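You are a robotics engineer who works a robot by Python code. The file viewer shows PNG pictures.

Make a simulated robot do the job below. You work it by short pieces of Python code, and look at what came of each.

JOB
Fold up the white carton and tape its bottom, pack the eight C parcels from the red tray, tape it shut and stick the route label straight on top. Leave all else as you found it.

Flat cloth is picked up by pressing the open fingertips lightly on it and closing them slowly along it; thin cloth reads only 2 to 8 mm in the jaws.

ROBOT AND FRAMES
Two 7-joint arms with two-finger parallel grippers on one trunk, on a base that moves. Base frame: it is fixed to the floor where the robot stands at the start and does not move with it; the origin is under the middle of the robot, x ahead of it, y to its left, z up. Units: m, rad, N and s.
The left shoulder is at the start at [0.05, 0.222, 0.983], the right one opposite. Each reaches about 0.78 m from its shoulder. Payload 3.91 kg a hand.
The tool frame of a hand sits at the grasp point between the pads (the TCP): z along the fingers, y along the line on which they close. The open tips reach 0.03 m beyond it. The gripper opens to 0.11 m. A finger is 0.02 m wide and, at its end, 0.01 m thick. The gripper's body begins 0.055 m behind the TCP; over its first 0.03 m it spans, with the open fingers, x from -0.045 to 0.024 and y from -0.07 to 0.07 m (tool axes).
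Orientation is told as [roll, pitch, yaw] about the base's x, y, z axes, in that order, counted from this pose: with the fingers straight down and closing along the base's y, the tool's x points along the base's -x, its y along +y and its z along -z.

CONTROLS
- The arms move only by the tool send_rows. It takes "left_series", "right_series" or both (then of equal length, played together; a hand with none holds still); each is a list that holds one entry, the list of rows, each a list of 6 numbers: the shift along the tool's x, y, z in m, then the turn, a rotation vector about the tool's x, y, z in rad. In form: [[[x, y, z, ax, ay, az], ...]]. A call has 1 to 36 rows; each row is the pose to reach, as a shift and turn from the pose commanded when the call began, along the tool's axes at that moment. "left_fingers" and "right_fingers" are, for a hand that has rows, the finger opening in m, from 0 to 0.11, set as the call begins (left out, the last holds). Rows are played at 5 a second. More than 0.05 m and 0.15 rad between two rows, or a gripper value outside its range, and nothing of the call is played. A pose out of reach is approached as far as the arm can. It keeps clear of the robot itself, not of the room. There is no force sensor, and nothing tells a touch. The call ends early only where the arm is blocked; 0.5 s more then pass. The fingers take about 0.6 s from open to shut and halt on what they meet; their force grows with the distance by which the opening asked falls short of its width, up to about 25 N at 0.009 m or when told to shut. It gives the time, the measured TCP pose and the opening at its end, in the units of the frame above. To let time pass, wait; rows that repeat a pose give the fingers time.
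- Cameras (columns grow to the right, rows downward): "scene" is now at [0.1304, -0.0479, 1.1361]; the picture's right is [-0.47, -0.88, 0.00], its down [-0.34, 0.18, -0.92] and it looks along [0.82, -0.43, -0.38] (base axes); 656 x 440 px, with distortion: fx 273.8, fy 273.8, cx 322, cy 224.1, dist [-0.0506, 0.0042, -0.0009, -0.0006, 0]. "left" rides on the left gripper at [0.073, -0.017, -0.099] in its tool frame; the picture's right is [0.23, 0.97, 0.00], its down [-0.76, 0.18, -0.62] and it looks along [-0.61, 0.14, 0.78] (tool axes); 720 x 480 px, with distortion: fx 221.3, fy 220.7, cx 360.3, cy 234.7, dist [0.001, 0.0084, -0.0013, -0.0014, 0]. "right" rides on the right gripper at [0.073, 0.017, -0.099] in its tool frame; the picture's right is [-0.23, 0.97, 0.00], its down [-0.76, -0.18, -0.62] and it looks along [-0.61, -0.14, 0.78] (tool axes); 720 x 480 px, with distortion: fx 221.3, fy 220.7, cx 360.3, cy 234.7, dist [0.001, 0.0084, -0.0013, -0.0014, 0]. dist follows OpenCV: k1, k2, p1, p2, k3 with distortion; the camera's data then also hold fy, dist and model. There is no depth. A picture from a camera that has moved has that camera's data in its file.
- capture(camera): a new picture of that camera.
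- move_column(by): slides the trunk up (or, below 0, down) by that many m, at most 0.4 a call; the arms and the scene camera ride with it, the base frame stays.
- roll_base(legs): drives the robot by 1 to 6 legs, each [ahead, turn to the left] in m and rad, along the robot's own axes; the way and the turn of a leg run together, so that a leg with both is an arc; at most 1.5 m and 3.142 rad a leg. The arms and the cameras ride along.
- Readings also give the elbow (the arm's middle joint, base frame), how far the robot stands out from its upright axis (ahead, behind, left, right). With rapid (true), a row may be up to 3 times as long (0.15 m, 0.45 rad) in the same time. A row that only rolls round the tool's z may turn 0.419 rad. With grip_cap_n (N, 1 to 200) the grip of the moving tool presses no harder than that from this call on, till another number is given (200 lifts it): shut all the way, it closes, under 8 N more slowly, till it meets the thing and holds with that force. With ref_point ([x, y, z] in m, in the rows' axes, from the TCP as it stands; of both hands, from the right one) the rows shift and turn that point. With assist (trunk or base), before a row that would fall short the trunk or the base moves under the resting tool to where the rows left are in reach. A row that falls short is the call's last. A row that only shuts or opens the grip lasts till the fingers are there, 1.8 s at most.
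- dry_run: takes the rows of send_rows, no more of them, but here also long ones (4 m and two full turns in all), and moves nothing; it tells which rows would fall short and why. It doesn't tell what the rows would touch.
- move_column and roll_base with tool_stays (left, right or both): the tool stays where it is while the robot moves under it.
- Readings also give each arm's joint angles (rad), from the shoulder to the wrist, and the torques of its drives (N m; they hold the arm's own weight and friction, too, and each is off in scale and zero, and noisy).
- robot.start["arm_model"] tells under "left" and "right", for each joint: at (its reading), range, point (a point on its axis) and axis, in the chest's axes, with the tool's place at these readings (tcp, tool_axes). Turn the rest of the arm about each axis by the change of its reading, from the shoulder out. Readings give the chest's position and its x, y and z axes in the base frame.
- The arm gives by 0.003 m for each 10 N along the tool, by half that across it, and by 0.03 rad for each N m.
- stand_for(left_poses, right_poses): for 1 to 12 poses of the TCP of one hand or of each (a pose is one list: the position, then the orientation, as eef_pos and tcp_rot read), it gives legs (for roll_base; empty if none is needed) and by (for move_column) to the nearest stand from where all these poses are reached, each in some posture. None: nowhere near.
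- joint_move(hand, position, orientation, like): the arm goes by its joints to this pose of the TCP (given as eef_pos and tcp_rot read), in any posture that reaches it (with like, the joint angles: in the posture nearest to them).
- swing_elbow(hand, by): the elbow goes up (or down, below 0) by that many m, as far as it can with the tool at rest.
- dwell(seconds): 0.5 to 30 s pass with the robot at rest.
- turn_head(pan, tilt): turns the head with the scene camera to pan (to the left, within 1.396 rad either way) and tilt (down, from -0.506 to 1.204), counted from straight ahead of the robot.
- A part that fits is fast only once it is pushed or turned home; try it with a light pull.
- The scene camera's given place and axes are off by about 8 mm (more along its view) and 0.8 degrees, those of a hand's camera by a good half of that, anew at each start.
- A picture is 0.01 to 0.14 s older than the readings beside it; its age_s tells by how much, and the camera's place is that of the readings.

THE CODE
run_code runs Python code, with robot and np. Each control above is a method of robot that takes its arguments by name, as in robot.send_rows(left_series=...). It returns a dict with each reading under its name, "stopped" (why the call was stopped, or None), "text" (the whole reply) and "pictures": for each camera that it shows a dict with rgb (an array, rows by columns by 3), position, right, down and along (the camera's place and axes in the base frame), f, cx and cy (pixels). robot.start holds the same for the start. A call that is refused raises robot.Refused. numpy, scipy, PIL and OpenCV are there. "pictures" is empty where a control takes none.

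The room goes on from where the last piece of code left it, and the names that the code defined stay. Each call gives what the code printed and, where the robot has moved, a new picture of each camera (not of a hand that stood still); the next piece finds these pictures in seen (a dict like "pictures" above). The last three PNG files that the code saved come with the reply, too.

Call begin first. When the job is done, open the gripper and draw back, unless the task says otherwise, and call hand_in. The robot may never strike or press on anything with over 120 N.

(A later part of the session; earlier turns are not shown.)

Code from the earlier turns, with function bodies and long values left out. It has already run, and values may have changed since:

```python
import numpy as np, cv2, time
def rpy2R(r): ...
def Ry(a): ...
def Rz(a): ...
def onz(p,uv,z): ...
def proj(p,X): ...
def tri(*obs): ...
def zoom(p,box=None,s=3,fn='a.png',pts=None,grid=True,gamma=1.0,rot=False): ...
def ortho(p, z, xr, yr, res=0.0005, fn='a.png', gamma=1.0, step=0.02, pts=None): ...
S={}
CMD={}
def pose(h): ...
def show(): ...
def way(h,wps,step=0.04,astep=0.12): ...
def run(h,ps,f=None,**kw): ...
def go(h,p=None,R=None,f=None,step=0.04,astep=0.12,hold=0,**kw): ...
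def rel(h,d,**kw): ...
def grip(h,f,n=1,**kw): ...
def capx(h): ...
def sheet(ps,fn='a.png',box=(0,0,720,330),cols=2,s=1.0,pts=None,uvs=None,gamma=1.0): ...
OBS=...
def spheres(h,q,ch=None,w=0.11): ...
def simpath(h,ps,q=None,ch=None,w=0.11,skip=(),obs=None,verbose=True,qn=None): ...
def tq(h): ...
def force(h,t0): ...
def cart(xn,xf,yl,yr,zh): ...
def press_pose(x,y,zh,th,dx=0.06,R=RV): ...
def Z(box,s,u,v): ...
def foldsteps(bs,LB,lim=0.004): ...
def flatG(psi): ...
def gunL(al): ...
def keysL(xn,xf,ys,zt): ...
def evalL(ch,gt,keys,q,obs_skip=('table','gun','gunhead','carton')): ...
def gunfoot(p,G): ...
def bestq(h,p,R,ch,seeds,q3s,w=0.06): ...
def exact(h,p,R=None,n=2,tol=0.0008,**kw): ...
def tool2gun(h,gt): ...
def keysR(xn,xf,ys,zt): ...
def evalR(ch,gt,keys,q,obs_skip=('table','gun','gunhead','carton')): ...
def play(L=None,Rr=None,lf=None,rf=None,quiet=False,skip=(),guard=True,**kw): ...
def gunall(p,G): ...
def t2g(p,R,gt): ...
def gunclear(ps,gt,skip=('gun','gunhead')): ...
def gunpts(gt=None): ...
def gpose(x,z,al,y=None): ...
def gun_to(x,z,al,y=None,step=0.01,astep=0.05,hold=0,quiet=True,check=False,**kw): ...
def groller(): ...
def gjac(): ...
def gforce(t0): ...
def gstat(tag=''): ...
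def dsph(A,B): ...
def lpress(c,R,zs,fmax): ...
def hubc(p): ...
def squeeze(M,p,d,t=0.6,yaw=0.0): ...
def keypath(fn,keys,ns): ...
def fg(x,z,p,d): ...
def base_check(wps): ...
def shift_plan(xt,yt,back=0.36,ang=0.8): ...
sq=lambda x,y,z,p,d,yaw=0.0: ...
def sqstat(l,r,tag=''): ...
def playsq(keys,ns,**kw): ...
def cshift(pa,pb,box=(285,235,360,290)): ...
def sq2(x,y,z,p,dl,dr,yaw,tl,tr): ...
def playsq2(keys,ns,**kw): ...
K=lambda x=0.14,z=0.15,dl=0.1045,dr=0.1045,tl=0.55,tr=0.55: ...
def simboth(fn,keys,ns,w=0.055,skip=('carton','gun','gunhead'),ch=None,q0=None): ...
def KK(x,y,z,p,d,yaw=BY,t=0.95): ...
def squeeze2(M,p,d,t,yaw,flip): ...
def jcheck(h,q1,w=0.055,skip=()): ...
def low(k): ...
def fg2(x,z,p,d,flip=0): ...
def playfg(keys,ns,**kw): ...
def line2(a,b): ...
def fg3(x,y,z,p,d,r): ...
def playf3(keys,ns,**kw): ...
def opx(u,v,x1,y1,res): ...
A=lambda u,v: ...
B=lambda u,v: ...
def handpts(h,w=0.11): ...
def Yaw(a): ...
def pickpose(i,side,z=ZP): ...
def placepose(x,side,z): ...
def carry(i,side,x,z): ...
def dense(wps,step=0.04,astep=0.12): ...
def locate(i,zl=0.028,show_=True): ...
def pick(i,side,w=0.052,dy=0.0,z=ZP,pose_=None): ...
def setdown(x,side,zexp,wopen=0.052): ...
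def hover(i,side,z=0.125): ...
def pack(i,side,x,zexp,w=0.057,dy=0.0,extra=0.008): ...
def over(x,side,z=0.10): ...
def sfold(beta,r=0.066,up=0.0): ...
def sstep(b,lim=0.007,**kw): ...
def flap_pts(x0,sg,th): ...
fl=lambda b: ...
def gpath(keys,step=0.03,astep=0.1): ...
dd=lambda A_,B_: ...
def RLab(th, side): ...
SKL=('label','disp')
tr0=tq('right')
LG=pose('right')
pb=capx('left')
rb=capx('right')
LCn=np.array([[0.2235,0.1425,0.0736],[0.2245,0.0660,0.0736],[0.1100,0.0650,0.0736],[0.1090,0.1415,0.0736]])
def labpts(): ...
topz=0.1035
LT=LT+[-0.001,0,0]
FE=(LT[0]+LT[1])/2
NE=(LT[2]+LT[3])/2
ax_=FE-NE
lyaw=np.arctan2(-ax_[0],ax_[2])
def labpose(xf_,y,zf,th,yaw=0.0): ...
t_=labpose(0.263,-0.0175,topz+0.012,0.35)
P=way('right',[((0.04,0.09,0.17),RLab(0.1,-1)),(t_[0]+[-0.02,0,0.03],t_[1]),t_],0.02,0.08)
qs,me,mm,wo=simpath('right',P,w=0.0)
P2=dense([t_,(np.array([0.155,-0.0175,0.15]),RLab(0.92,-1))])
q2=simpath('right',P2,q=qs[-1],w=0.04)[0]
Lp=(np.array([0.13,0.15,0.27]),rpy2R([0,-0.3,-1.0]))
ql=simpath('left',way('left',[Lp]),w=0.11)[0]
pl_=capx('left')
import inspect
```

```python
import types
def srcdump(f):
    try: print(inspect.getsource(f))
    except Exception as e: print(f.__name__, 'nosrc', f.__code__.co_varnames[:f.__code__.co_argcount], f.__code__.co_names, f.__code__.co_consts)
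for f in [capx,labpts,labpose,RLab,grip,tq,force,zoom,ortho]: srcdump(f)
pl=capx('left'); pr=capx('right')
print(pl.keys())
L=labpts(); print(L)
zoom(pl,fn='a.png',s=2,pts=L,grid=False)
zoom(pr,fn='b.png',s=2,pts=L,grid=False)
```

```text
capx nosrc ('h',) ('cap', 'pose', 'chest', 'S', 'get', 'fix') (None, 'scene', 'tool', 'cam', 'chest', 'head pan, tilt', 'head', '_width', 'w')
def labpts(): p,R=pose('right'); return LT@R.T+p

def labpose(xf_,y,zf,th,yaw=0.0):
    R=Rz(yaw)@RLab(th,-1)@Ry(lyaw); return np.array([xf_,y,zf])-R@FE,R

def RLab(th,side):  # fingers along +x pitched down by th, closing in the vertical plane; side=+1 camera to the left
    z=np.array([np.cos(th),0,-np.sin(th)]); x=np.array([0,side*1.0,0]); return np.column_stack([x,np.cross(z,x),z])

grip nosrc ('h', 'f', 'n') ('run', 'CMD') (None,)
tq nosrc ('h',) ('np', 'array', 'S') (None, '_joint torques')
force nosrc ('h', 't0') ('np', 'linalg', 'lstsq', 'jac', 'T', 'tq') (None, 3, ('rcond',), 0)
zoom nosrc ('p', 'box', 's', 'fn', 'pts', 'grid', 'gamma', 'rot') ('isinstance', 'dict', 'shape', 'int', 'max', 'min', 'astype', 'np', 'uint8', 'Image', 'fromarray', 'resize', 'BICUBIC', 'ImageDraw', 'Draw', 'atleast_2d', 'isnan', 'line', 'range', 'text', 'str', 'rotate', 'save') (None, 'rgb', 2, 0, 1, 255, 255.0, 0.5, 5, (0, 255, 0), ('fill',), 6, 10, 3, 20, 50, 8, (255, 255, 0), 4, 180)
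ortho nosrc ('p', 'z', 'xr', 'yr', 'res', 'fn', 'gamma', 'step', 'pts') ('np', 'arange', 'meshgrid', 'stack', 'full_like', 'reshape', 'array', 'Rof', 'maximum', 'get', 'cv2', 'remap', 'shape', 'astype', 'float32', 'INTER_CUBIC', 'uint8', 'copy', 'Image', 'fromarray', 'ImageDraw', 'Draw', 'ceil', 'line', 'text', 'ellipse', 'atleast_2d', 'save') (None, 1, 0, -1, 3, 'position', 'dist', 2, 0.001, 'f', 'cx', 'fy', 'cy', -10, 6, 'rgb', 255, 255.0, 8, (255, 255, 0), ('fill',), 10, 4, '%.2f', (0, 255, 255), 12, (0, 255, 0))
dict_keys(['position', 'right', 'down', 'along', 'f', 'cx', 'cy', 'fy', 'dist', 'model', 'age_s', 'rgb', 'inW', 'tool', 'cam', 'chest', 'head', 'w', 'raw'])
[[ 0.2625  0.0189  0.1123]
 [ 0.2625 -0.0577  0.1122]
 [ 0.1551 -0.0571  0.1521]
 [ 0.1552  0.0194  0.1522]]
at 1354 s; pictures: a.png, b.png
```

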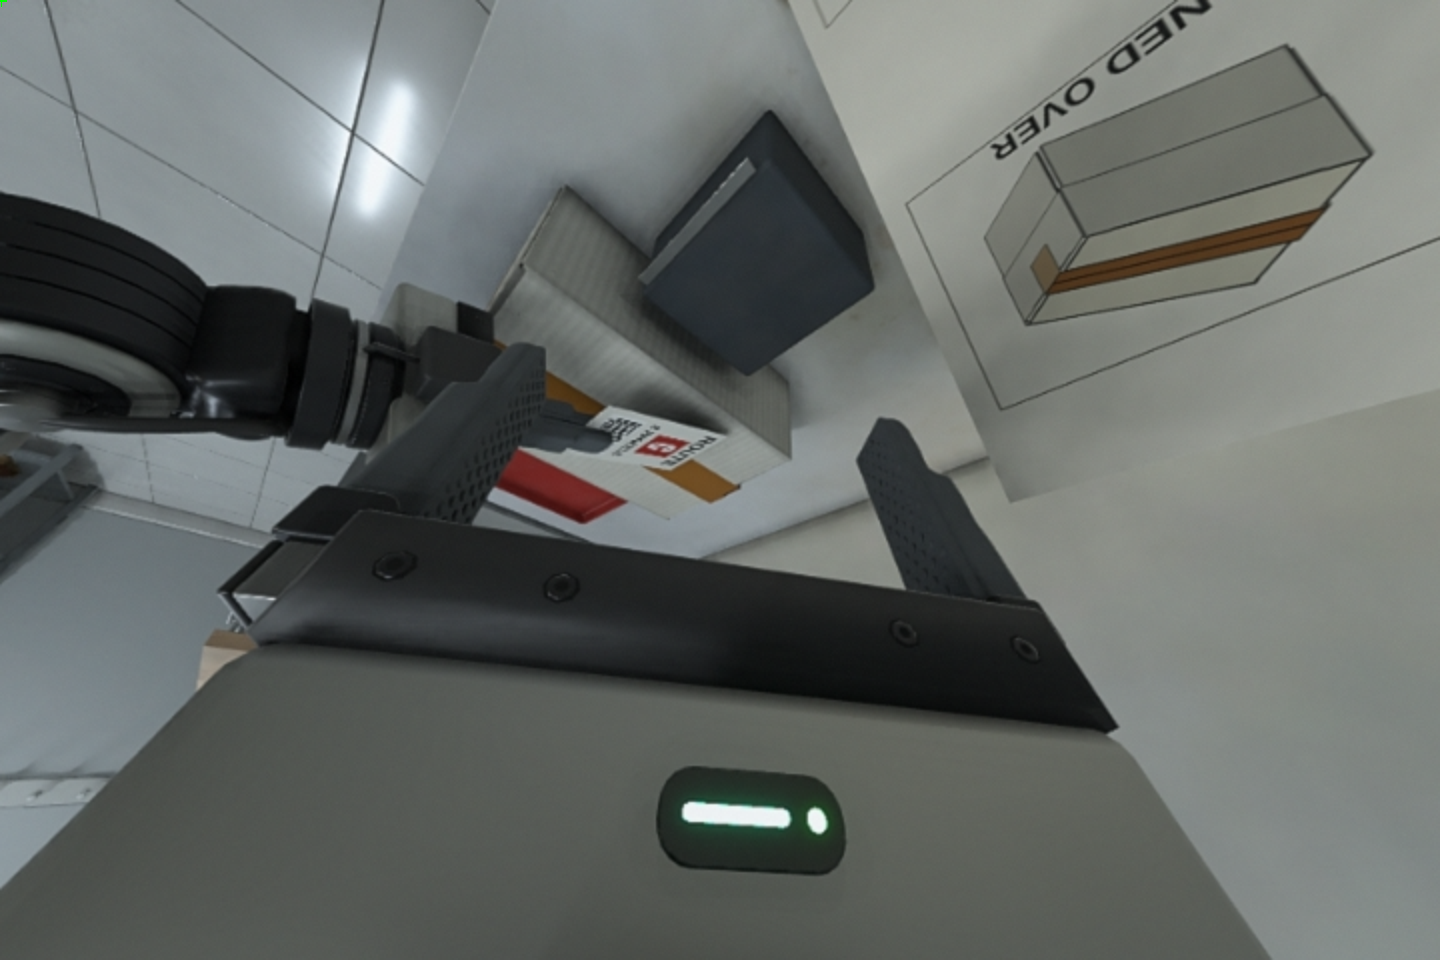

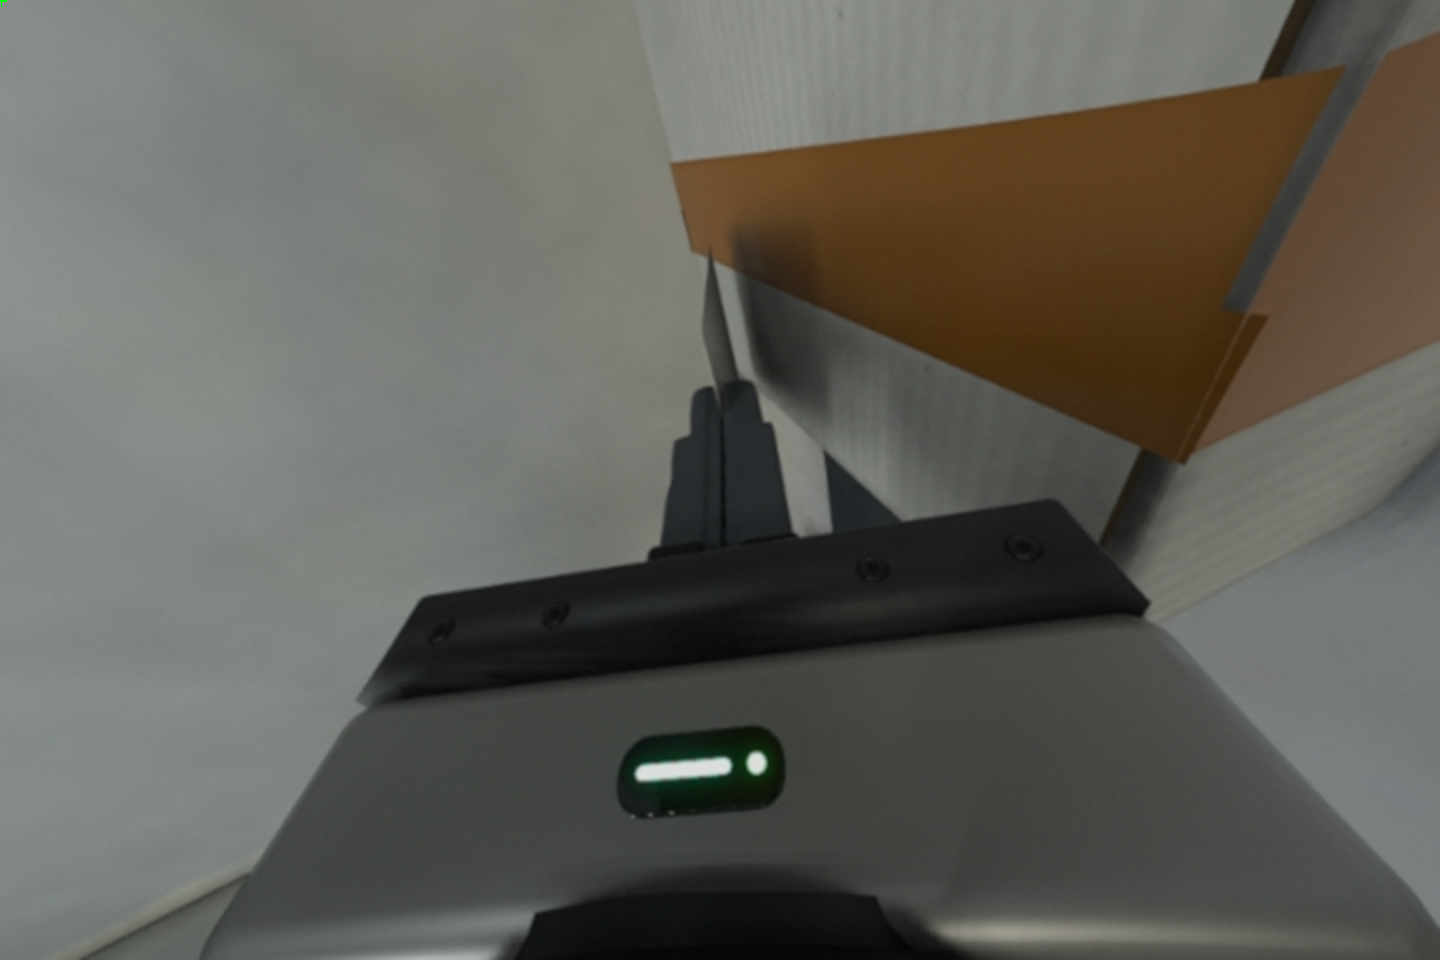

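```python
def P2(p,X): return np.array([proj(p,x) for x in np.atleast_2d(X)]).reshape(-1,2)
ctop=np.array([[0.073,0.029,topz],[0.339,0.029,topz],[0.339,-0.158,topz],[0.073,-0.158,topz],[0.339,-0.042,topz],[0.339,-0.090,topz]])
zoom(pl,box=(230,100,420,280),s=6,fn='a.png',pts=np.vstack([P2(pl,L),P2(pl,ctop)]),grid=True)
zoom(pr,box=(300,50,460,280),s=5,fn='b.png',pts=np.vstack([P2(pr,L),P2(pr,ctop)]),grid=True)
ps=capx('scene'); zoom(ps,fn='c.png',s=2,grid=False,pts=np.vstack([P2(ps,L),P2(ps,ctop)]))
print(S.get('head pan, tilt'))
```

```text
[0.0, 0.949]
at 1354 s; pictures: a.png, b.png, c.png
```

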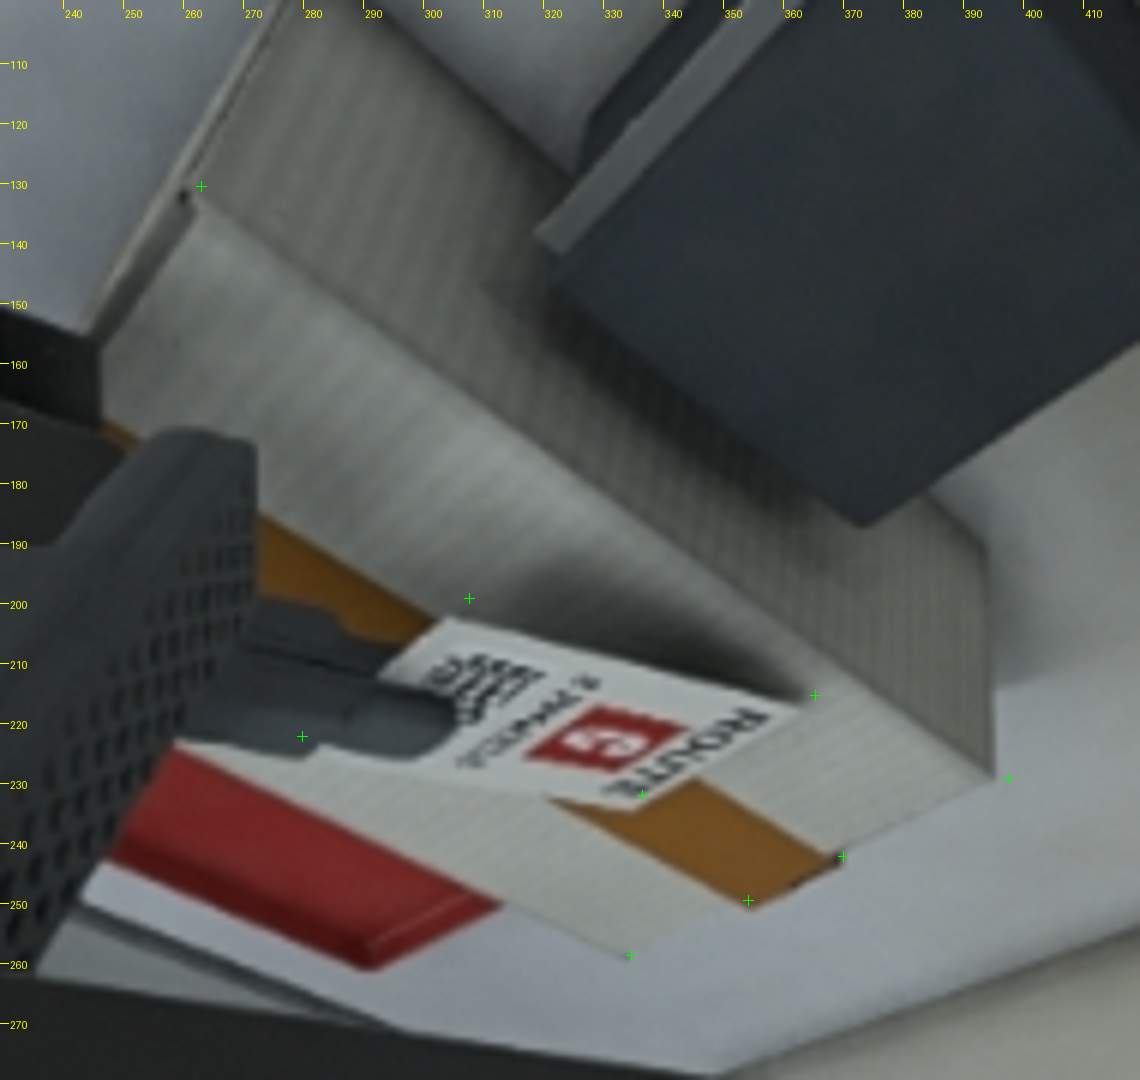

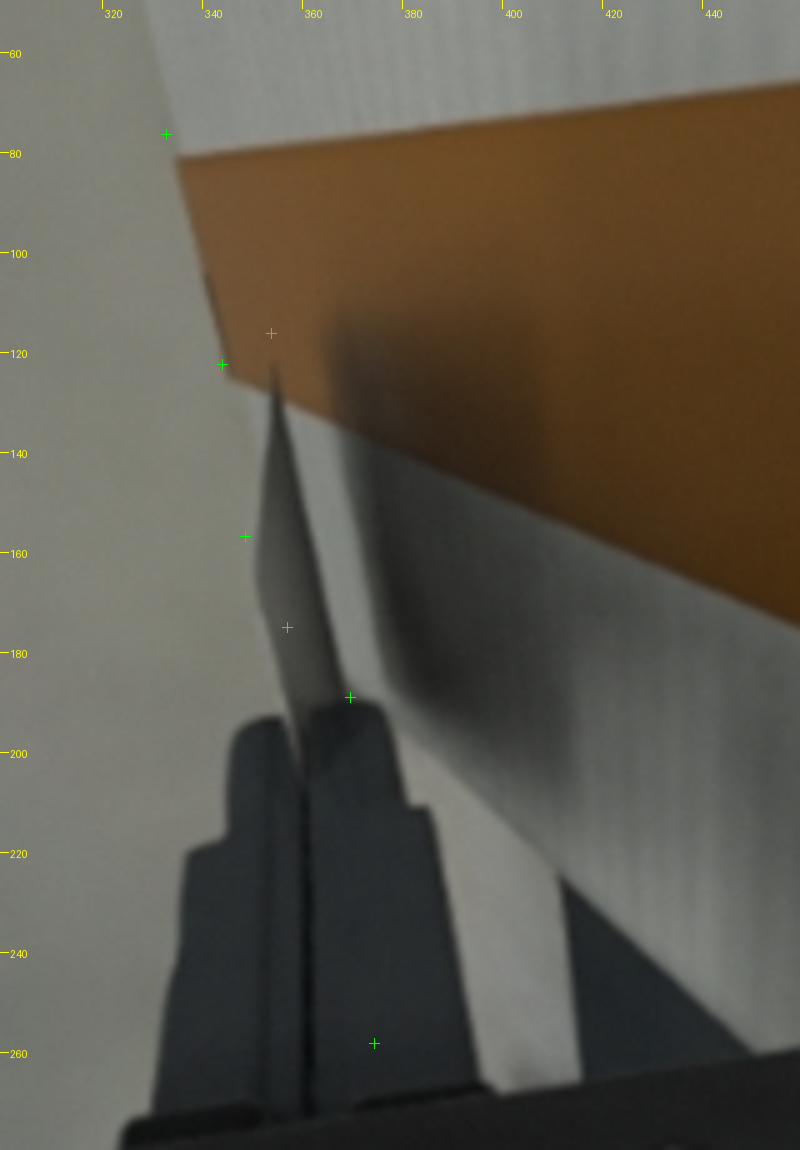

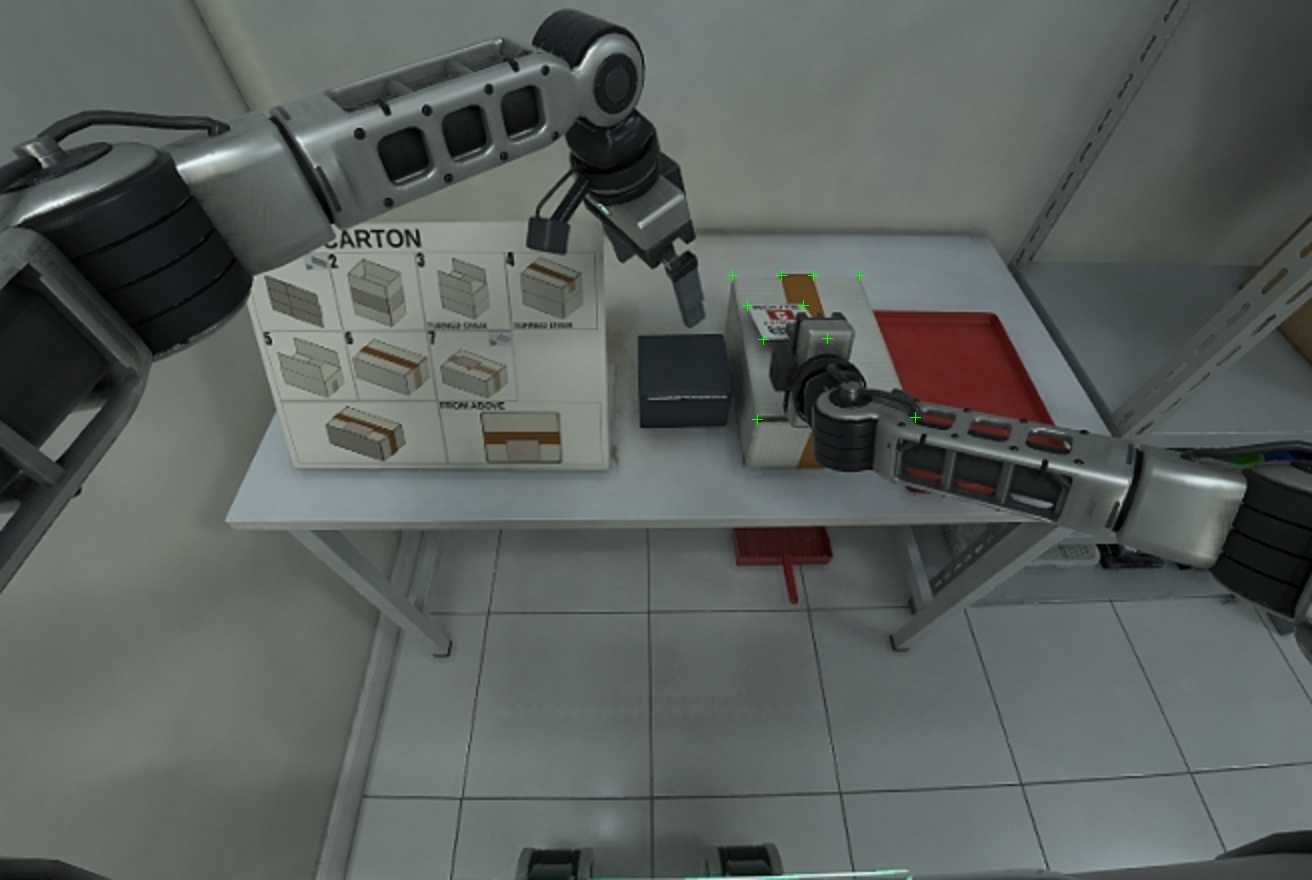

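```python
t0=tq('right')
p,R=labpose(0.263,-0.018,topz+0.004,0.35)
exact('right',p,R,skip=('carton',))
print(labpts()); print(force('right',t0))
pl=capx('left'); pr=capx('right'); L=labpts()
zoom(pl,box=(230,100,420,280),s=6,fn='a.png',pts=np.vstack([P2(pl,L),P2(pl,ctop)]),grid=True)
zoom(pr,box=(300,50,620,330),s=3,fn='b.png',pts=np.vstack([P2(pr,L),P2(pr,ctop)]),grid=True)
```

```text
right at [ 0.1464 -0.0207  0.1506] [-1.215  0.009  1.555] w 0.0 cmd [ 0.1462 -0.018   0.1526]
[[ 0.2639  0.0185  0.107 ]
 [ 0.2639 -0.0581  0.1069]
 [ 0.1565 -0.0575  0.1468]
 [ 0.1566  0.019   0.1469]]
[ 3.3413  0.6081 -1.1632]
at 1356 s; pictures: scene, right, left, a.png, b.png
```

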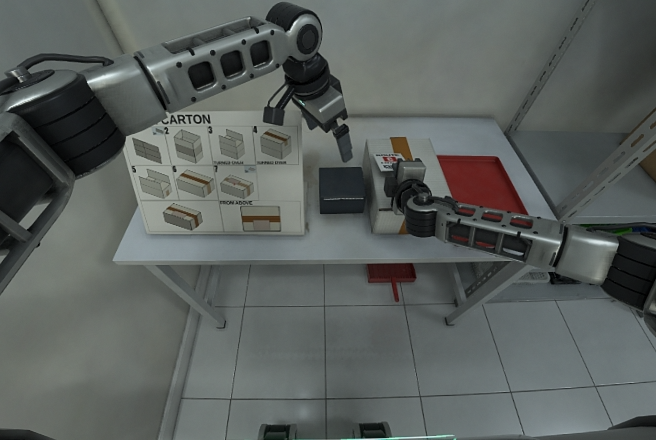

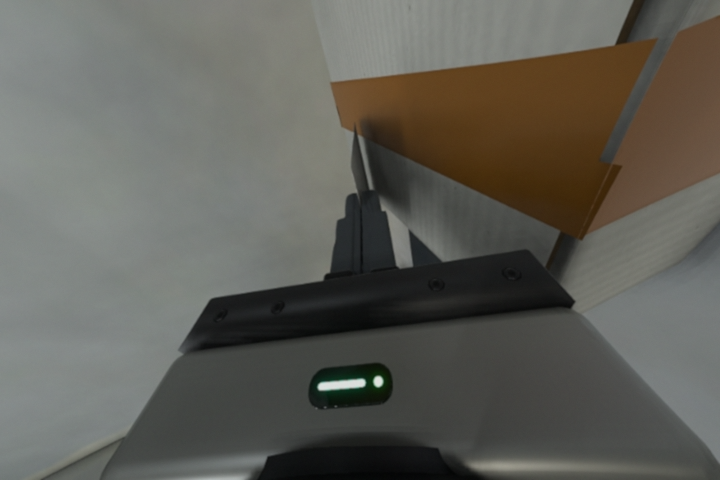

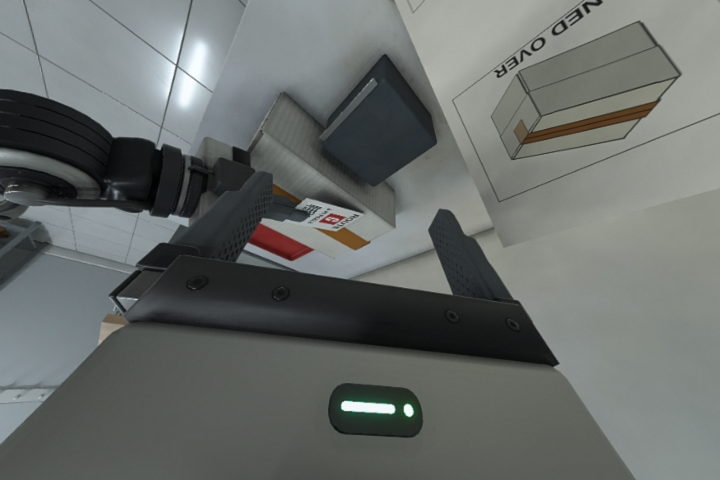

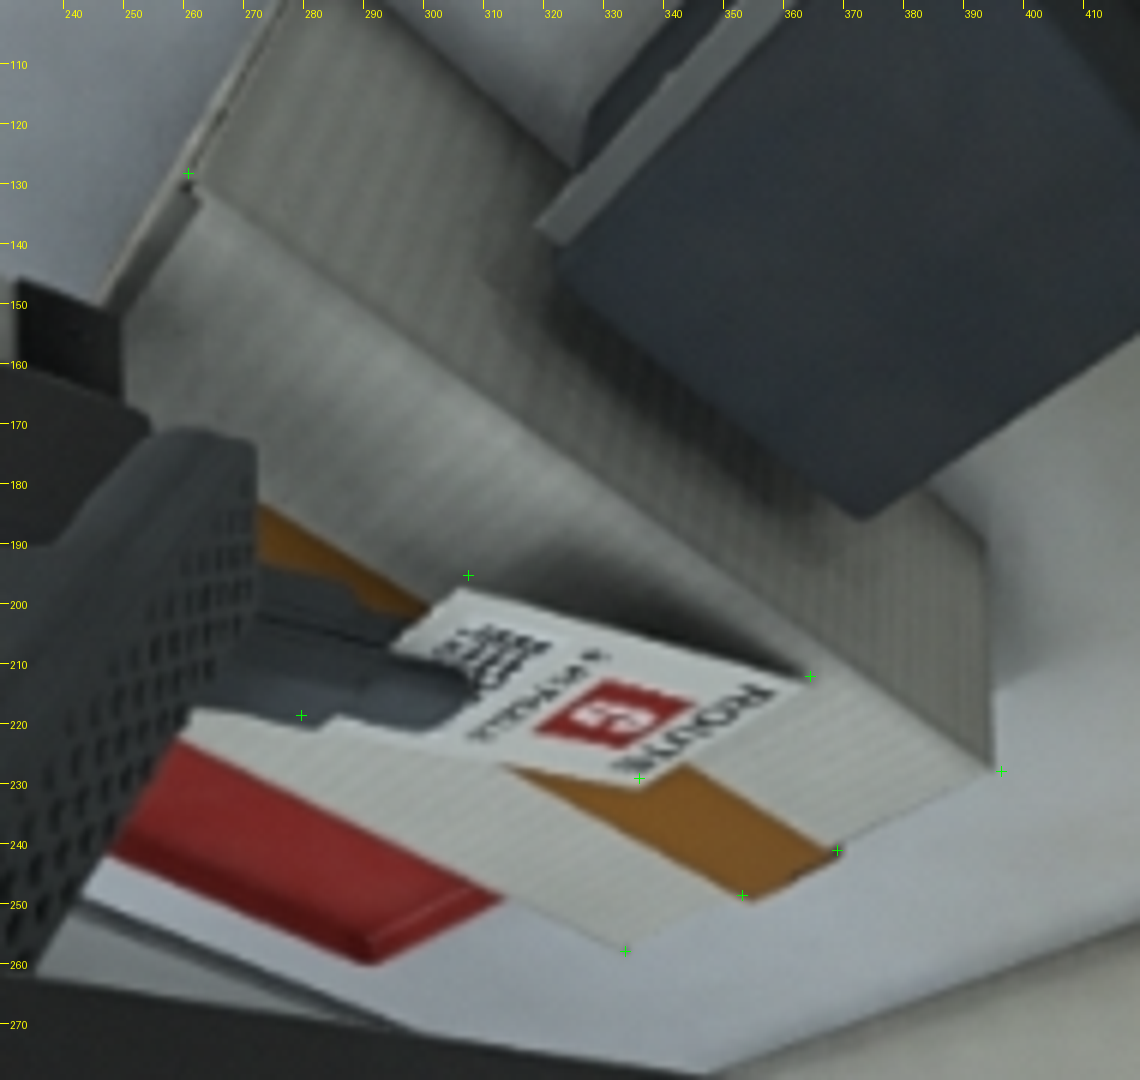

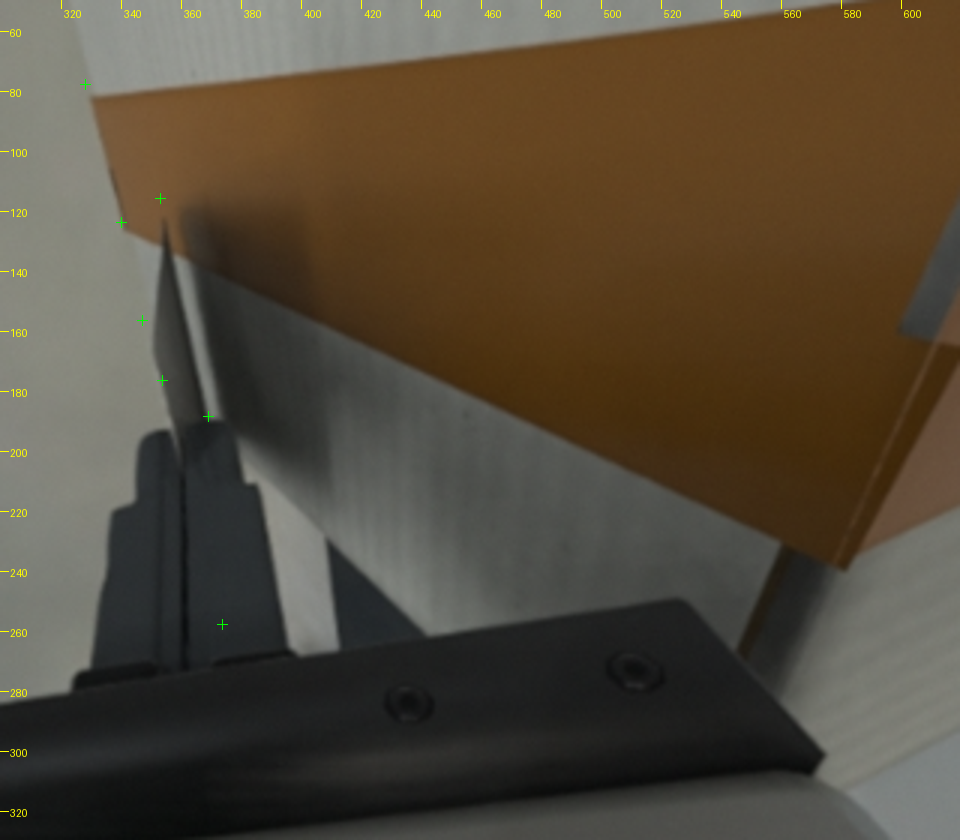

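```python
pc,Rc=CMD['right'][0].copy(),CMD['right'][1].copy()
go('right',pc+np.array([-0.0005,0.0018,-0.0028]),Rc,skip=('carton',),hold=1)
print(labpts()); print(force('right',t0))
pc,Rc=CMD['right'][0].copy(),CMD['right'][1].copy()
pl0=capx('left'); pr0=capx('right')
for w in [0.004,0.008]:
    go('right',pc-Rc[:,1]*w/2,Rc,f=w,skip=('carton',),hold=2)
pl=capx('left'); pr=capx('right')
sheet([pl0,pl],fn='a.png',box=(230,130,420,270),cols=1,s=4)
sheet([pr0,pr],fn='b.png',box=(300,80,440,280),cols=2,s=4)
```

```text
right at [ 0.1461 -0.0195  0.1485] rpy [-1.217  0.01   1.555] err mm [ 0.4 -3.3 -1.3] rot [-0.005  0.004 -0.003] w 0.0
[[ 0.2637  0.0196  0.105 ]
 [ 0.2636 -0.0569  0.105 ]
 [ 0.1562 -0.0563  0.1447]
 [ 0.1563  0.0202  0.1447]]
[-1.346  -1.3241  1.8821]
right at [ 0.1449 -0.0179  0.1487] rpy [-1.216  0.011  1.555] err mm [-1.5 -1.7 -3. ] rot [-0.006  0.005 -0.003] w 0.0041
right at [ 0.147  -0.0184  0.1521] rpy [-1.216  0.011  1.555] err mm [-0.1 -2.2 -1.5] rot [-0.006  0.005 -0.003] w 0.0081
at 1358 s; pictures: scene, right, a.png, b.png
```

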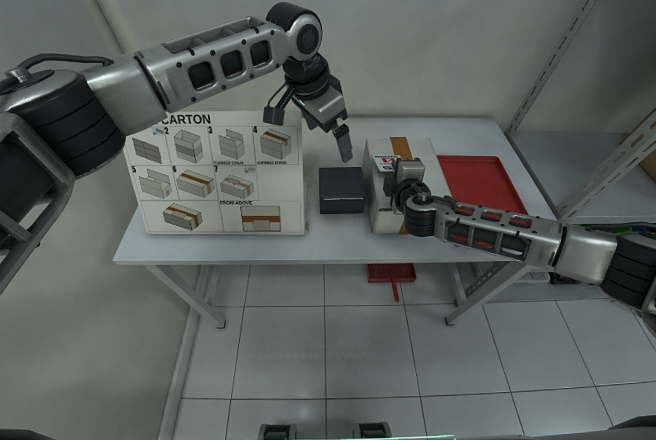

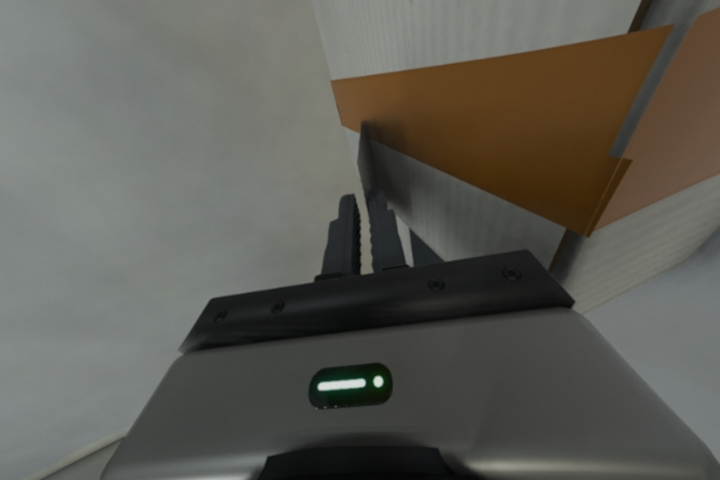

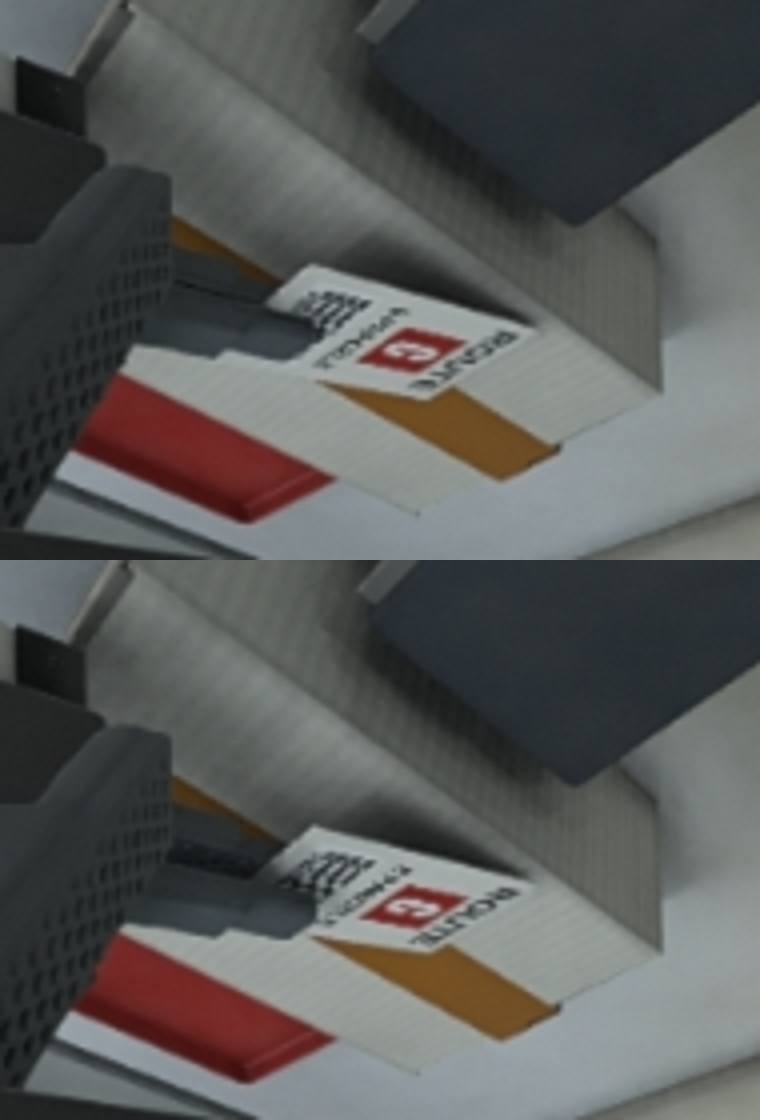

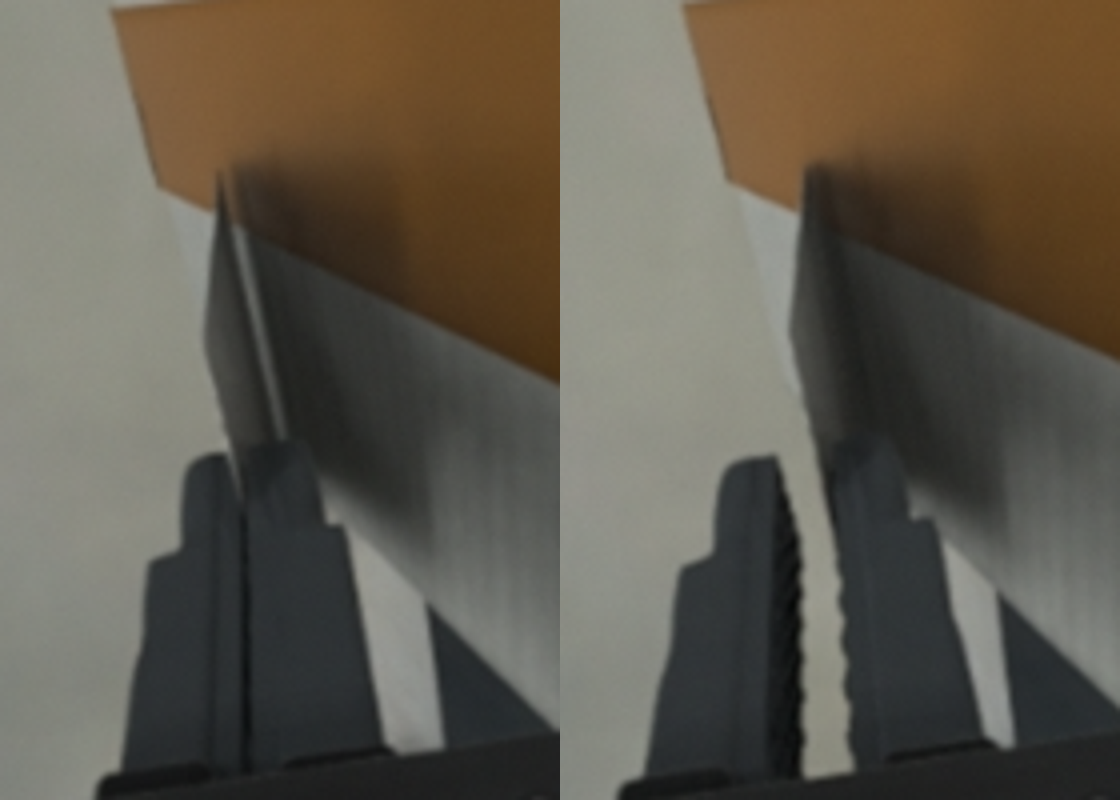

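```python
for w in [0.013,0.018,0.024,0.030,0.036]:
    go('right',pc-Rc[:,1]*w/2,Rc,f=w,skip=('carton',),hold=0,quiet=True)
W=0.036
pcur,Rcur=CMD['right'][0].copy(),CMD['right'][1].copy()
NEw=np.array([-0.0016,W/2,0.0108])
H0=pcur+Rcur@NEw
print('H0 cmd',H0,'meas',pose('right')[0]+pose('right')[1]@NEw)
def lpose(H,th):
    R=RLab(th,-1)@Ry(lyaw); return H-R@NEw,R
ps=[]
for s in np.linspace(0,1,9)[1:]:
    th=0.35+s*(0.65-0.35); a=0.35-0.03*s
    H=H0+0.1145*np.array([-(np.cos(a)-np.cos(0.35)),0,np.sin(a)-np.sin(0.35)])
    ps.append(lpose(H,th))
run('right',ps,skip=('carton',))
pl=capx('left'); pr=capx('right')
sheet([pl0,pl],fn='a.png',box=(230,130,420,270),cols=1,s=4)
sheet([pr],fn='b.png',box=(280,80,480,280),cols=1,s=4)
```

```text
H0 cmd [ 0.1559 -0.0148  0.1461] meas [ 0.1552 -0.017   0.1451]
right at [ 0.1564 -0.0182  0.1613] rpy [-0.914  0.013  1.556] err mm [-0.6 -2.  -2.5] rot [-0.005  0.007 -0.004] w 0.0361
at 1364 s; pictures: scene, right, a.png, b.png
```

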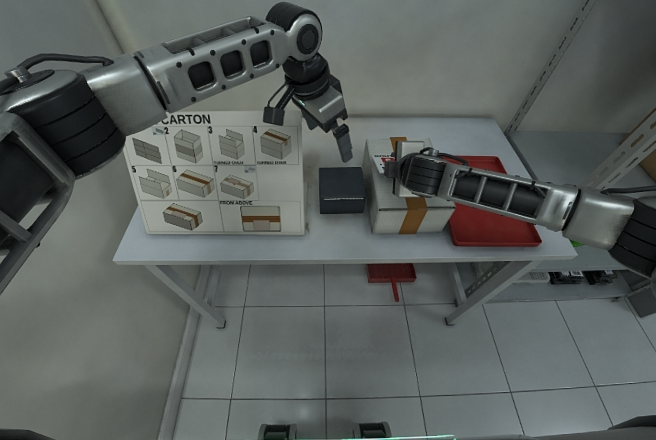

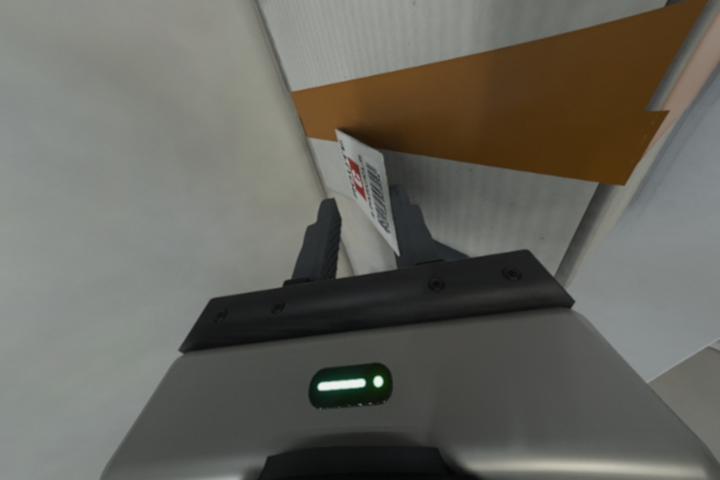

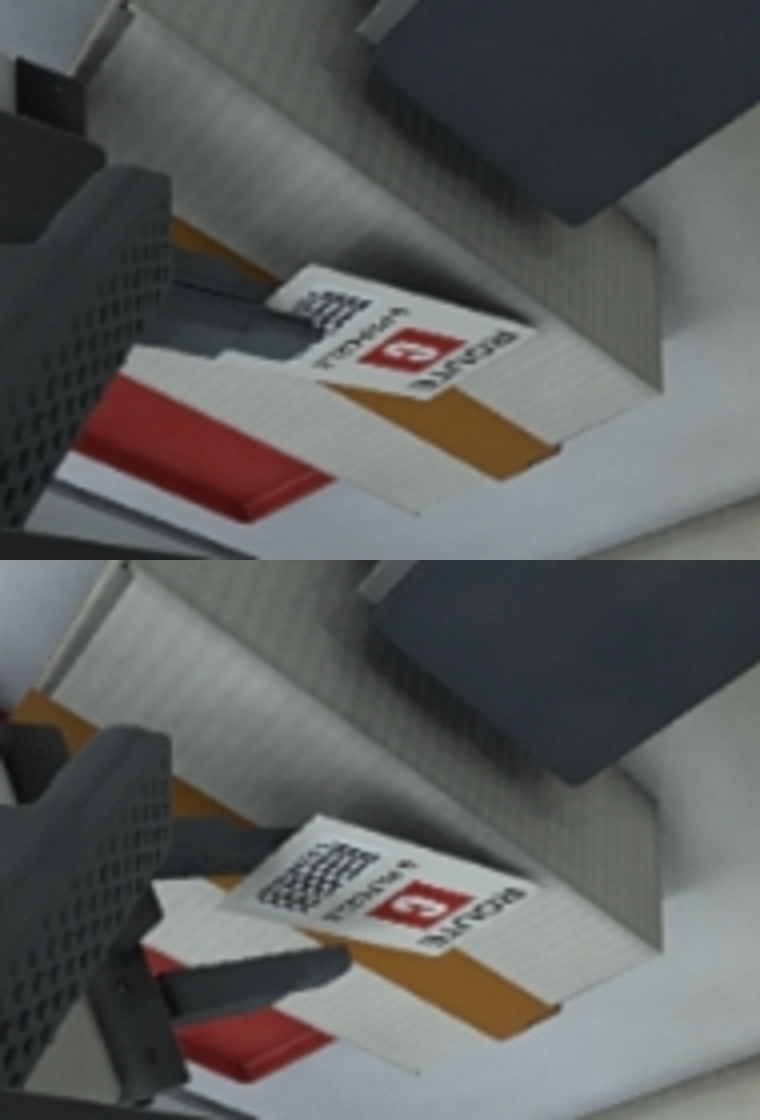

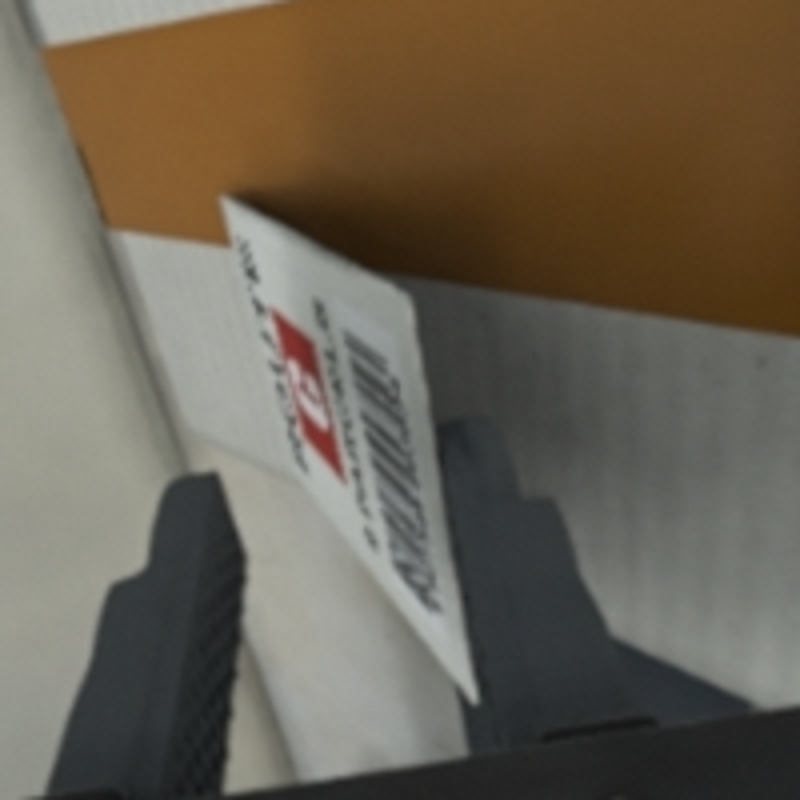

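```python
ps=[]
for s in np.linspace(0,1,11)[1:]:
    th=0.65+s*(0.85-0.65); a=0.32-0.10*s
    H=H0+0.1145*np.array([-(np.cos(a)-np.cos(0.35)),0,np.sin(a)-np.sin(0.35)])
    ps.append(lpose(H,th))
run('right',ps,skip=('carton',))
p,R=pose('right'); print('tip low',p+R@np.array([0,W/2+0.01,0.03]),'pad end',p+R@np.array([0,W/2,0.03]),'H',p+R@NEw)
pl=capx('left'); pr=capx('right')
sheet([pl],fn='a.png',box=(230,130,420,270),cols=1,s=5)
sheet([pr],fn='b.png',box=(280,80,480,280),cols=1,s=4)
```

```text
right at [ 0.1564 -0.0181  0.1512] rpy [-0.717  0.015  1.559] err mm [-1.7 -1.9 -0.7] rot [-0.005  0.004 -0.003] w 0.0361
tip low [ 0.155  -0.0187  0.1102] pad end [ 0.1625 -0.0187  0.1168] H [ 0.1499 -0.0167  0.1312]
at 1366 s; pictures: scene, right, a.png, b.png
```

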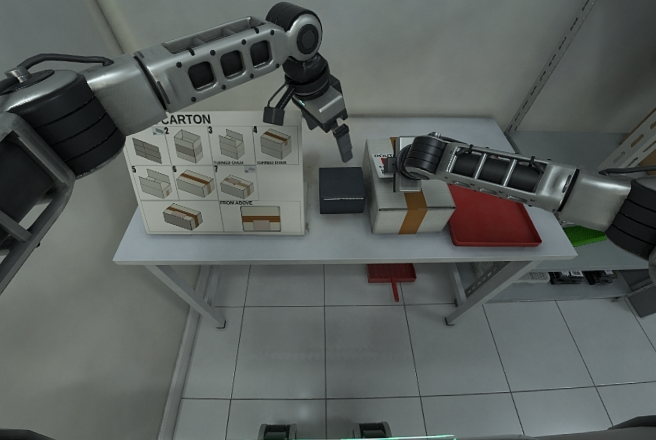

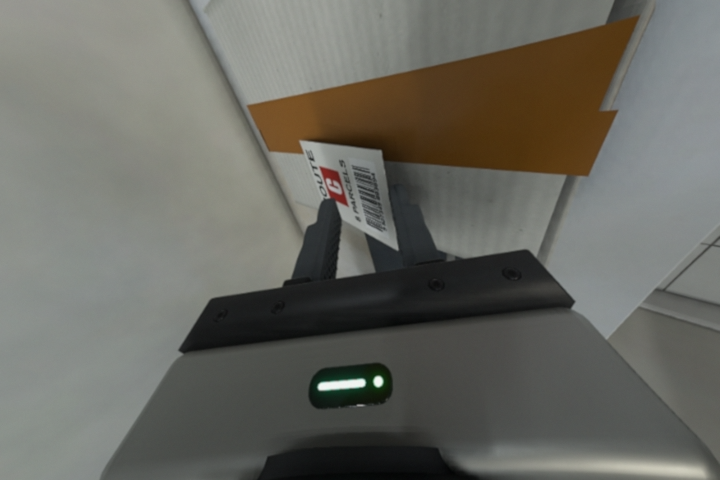

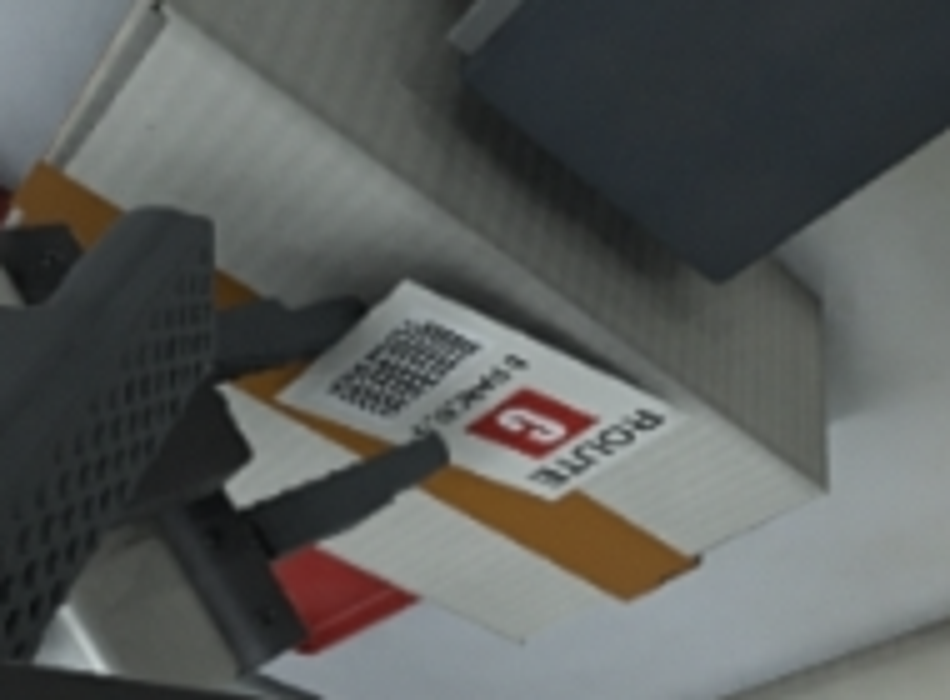

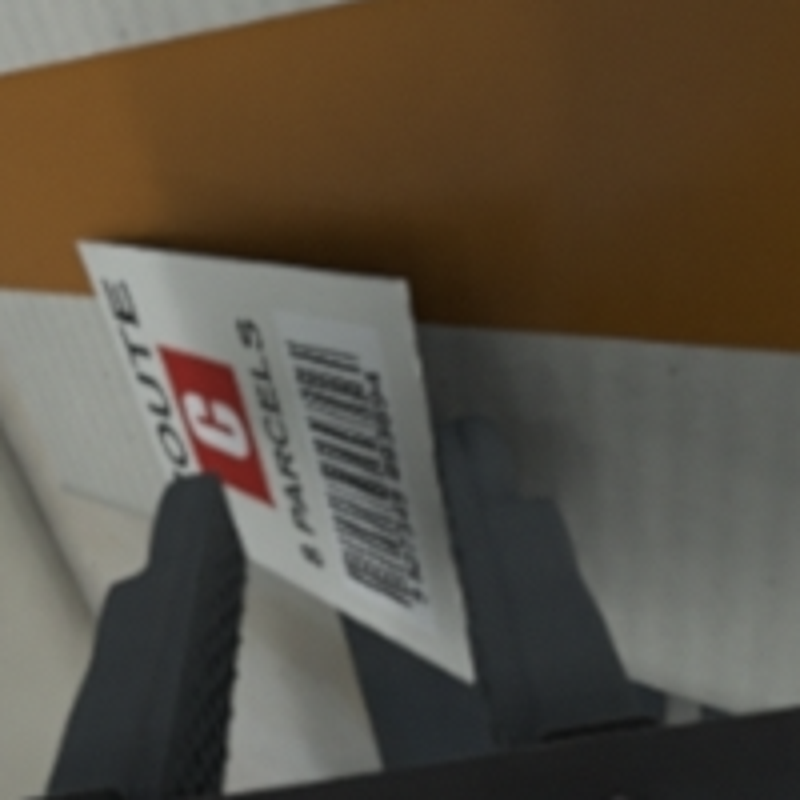

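```python
uvL=np.array([[366.6,210.4],[341,230],[285.4,210.2],[311.2,186]])-0.5
print('left far',[onz(pl,u,topz) for u in uvL[:2]])
print('left near',[onz(pl,u,0.128) for u in uvL[2:]])
print('carton corners L',onz(pl,(230+827/5-.5,130+490/5-.5),topz),onz(pl,(230+168/5-.5,130+15/5-.5),topz),'tape',onz(pl,(230+578/5-.5,130+492/5-.5),topz),onz(pl,(230+432/5-.5,130+492/5-.5),topz))
uvR=np.array([[280+78/4,80+240/4],[280+407/4,80+280/4],[280+473/4,80+683/4]])-0.5
print('right far-right',onz(pr,uvR[0],topz),'near',onz(pr,uvR[1],0.128),onz(pr,uvR[2],0.128))
print('tri near-right',tri((pl,uvL[2]),(pr,uvR[1])),'near-left',tri((pl,uvL[3]),(pr,uvR[2])),'far-right',tri((pl,uvL[1]),(pr,uvR[0])))
print('tape edge R',onz(pr,(280+0/4,80+290/4),topz),onz(pr,(280+800/4,80+352/4),topz), 'other',onz(pr,(280,80+75/4),topz),onz(pr,(280+360/4,80),topz))
ortho(pl,topz,(0.06,0.35),(-0.17,0.05),res=0.0004,fn='a.png')
ortho(pr,topz,(0.06,0.35),(-0.17,0.05),res=0.0004,fn='b.png')
```

```text
left far [array([0.2638, 0.0218, 0.1035]), array([ 0.2728, -0.056 ,  0.1035])]
left near [array([ 0.1589, -0.0554,  0.128 ]), array([0.1569, 0.0197, 0.128 ])]
carton corners L [0.3355 0.0279 0.1035] [0.0772 0.026  0.1035] tape [ 0.2752 -0.0451  0.1035] [ 0.2379 -0.0891  0.1035]
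right far-right [ 0.2652 -0.0522  0.1035] near [ 0.1504 -0.0558  0.128 ] [0.1506 0.0178 0.128 ]
tri near-right (array([ 0.1563, -0.0549,  0.126 ]), [0.0033, 0.0033]) near-left (array([0.1547, 0.0202, 0.1269]), [0.0025, 0.0025]) far-right (array([ 0.2693, -0.0524,  0.1039]), [0.0026, 0.0026])
tape edge R [ 0.3116 -0.0383  0.1035] [ 0.1081 -0.0383  0.1035] other [ 0.2706 -0.0855  0.1035] [ 0.1708 -0.0851  0.1035]
at 1366 s; pictures: a.png, b.png
```

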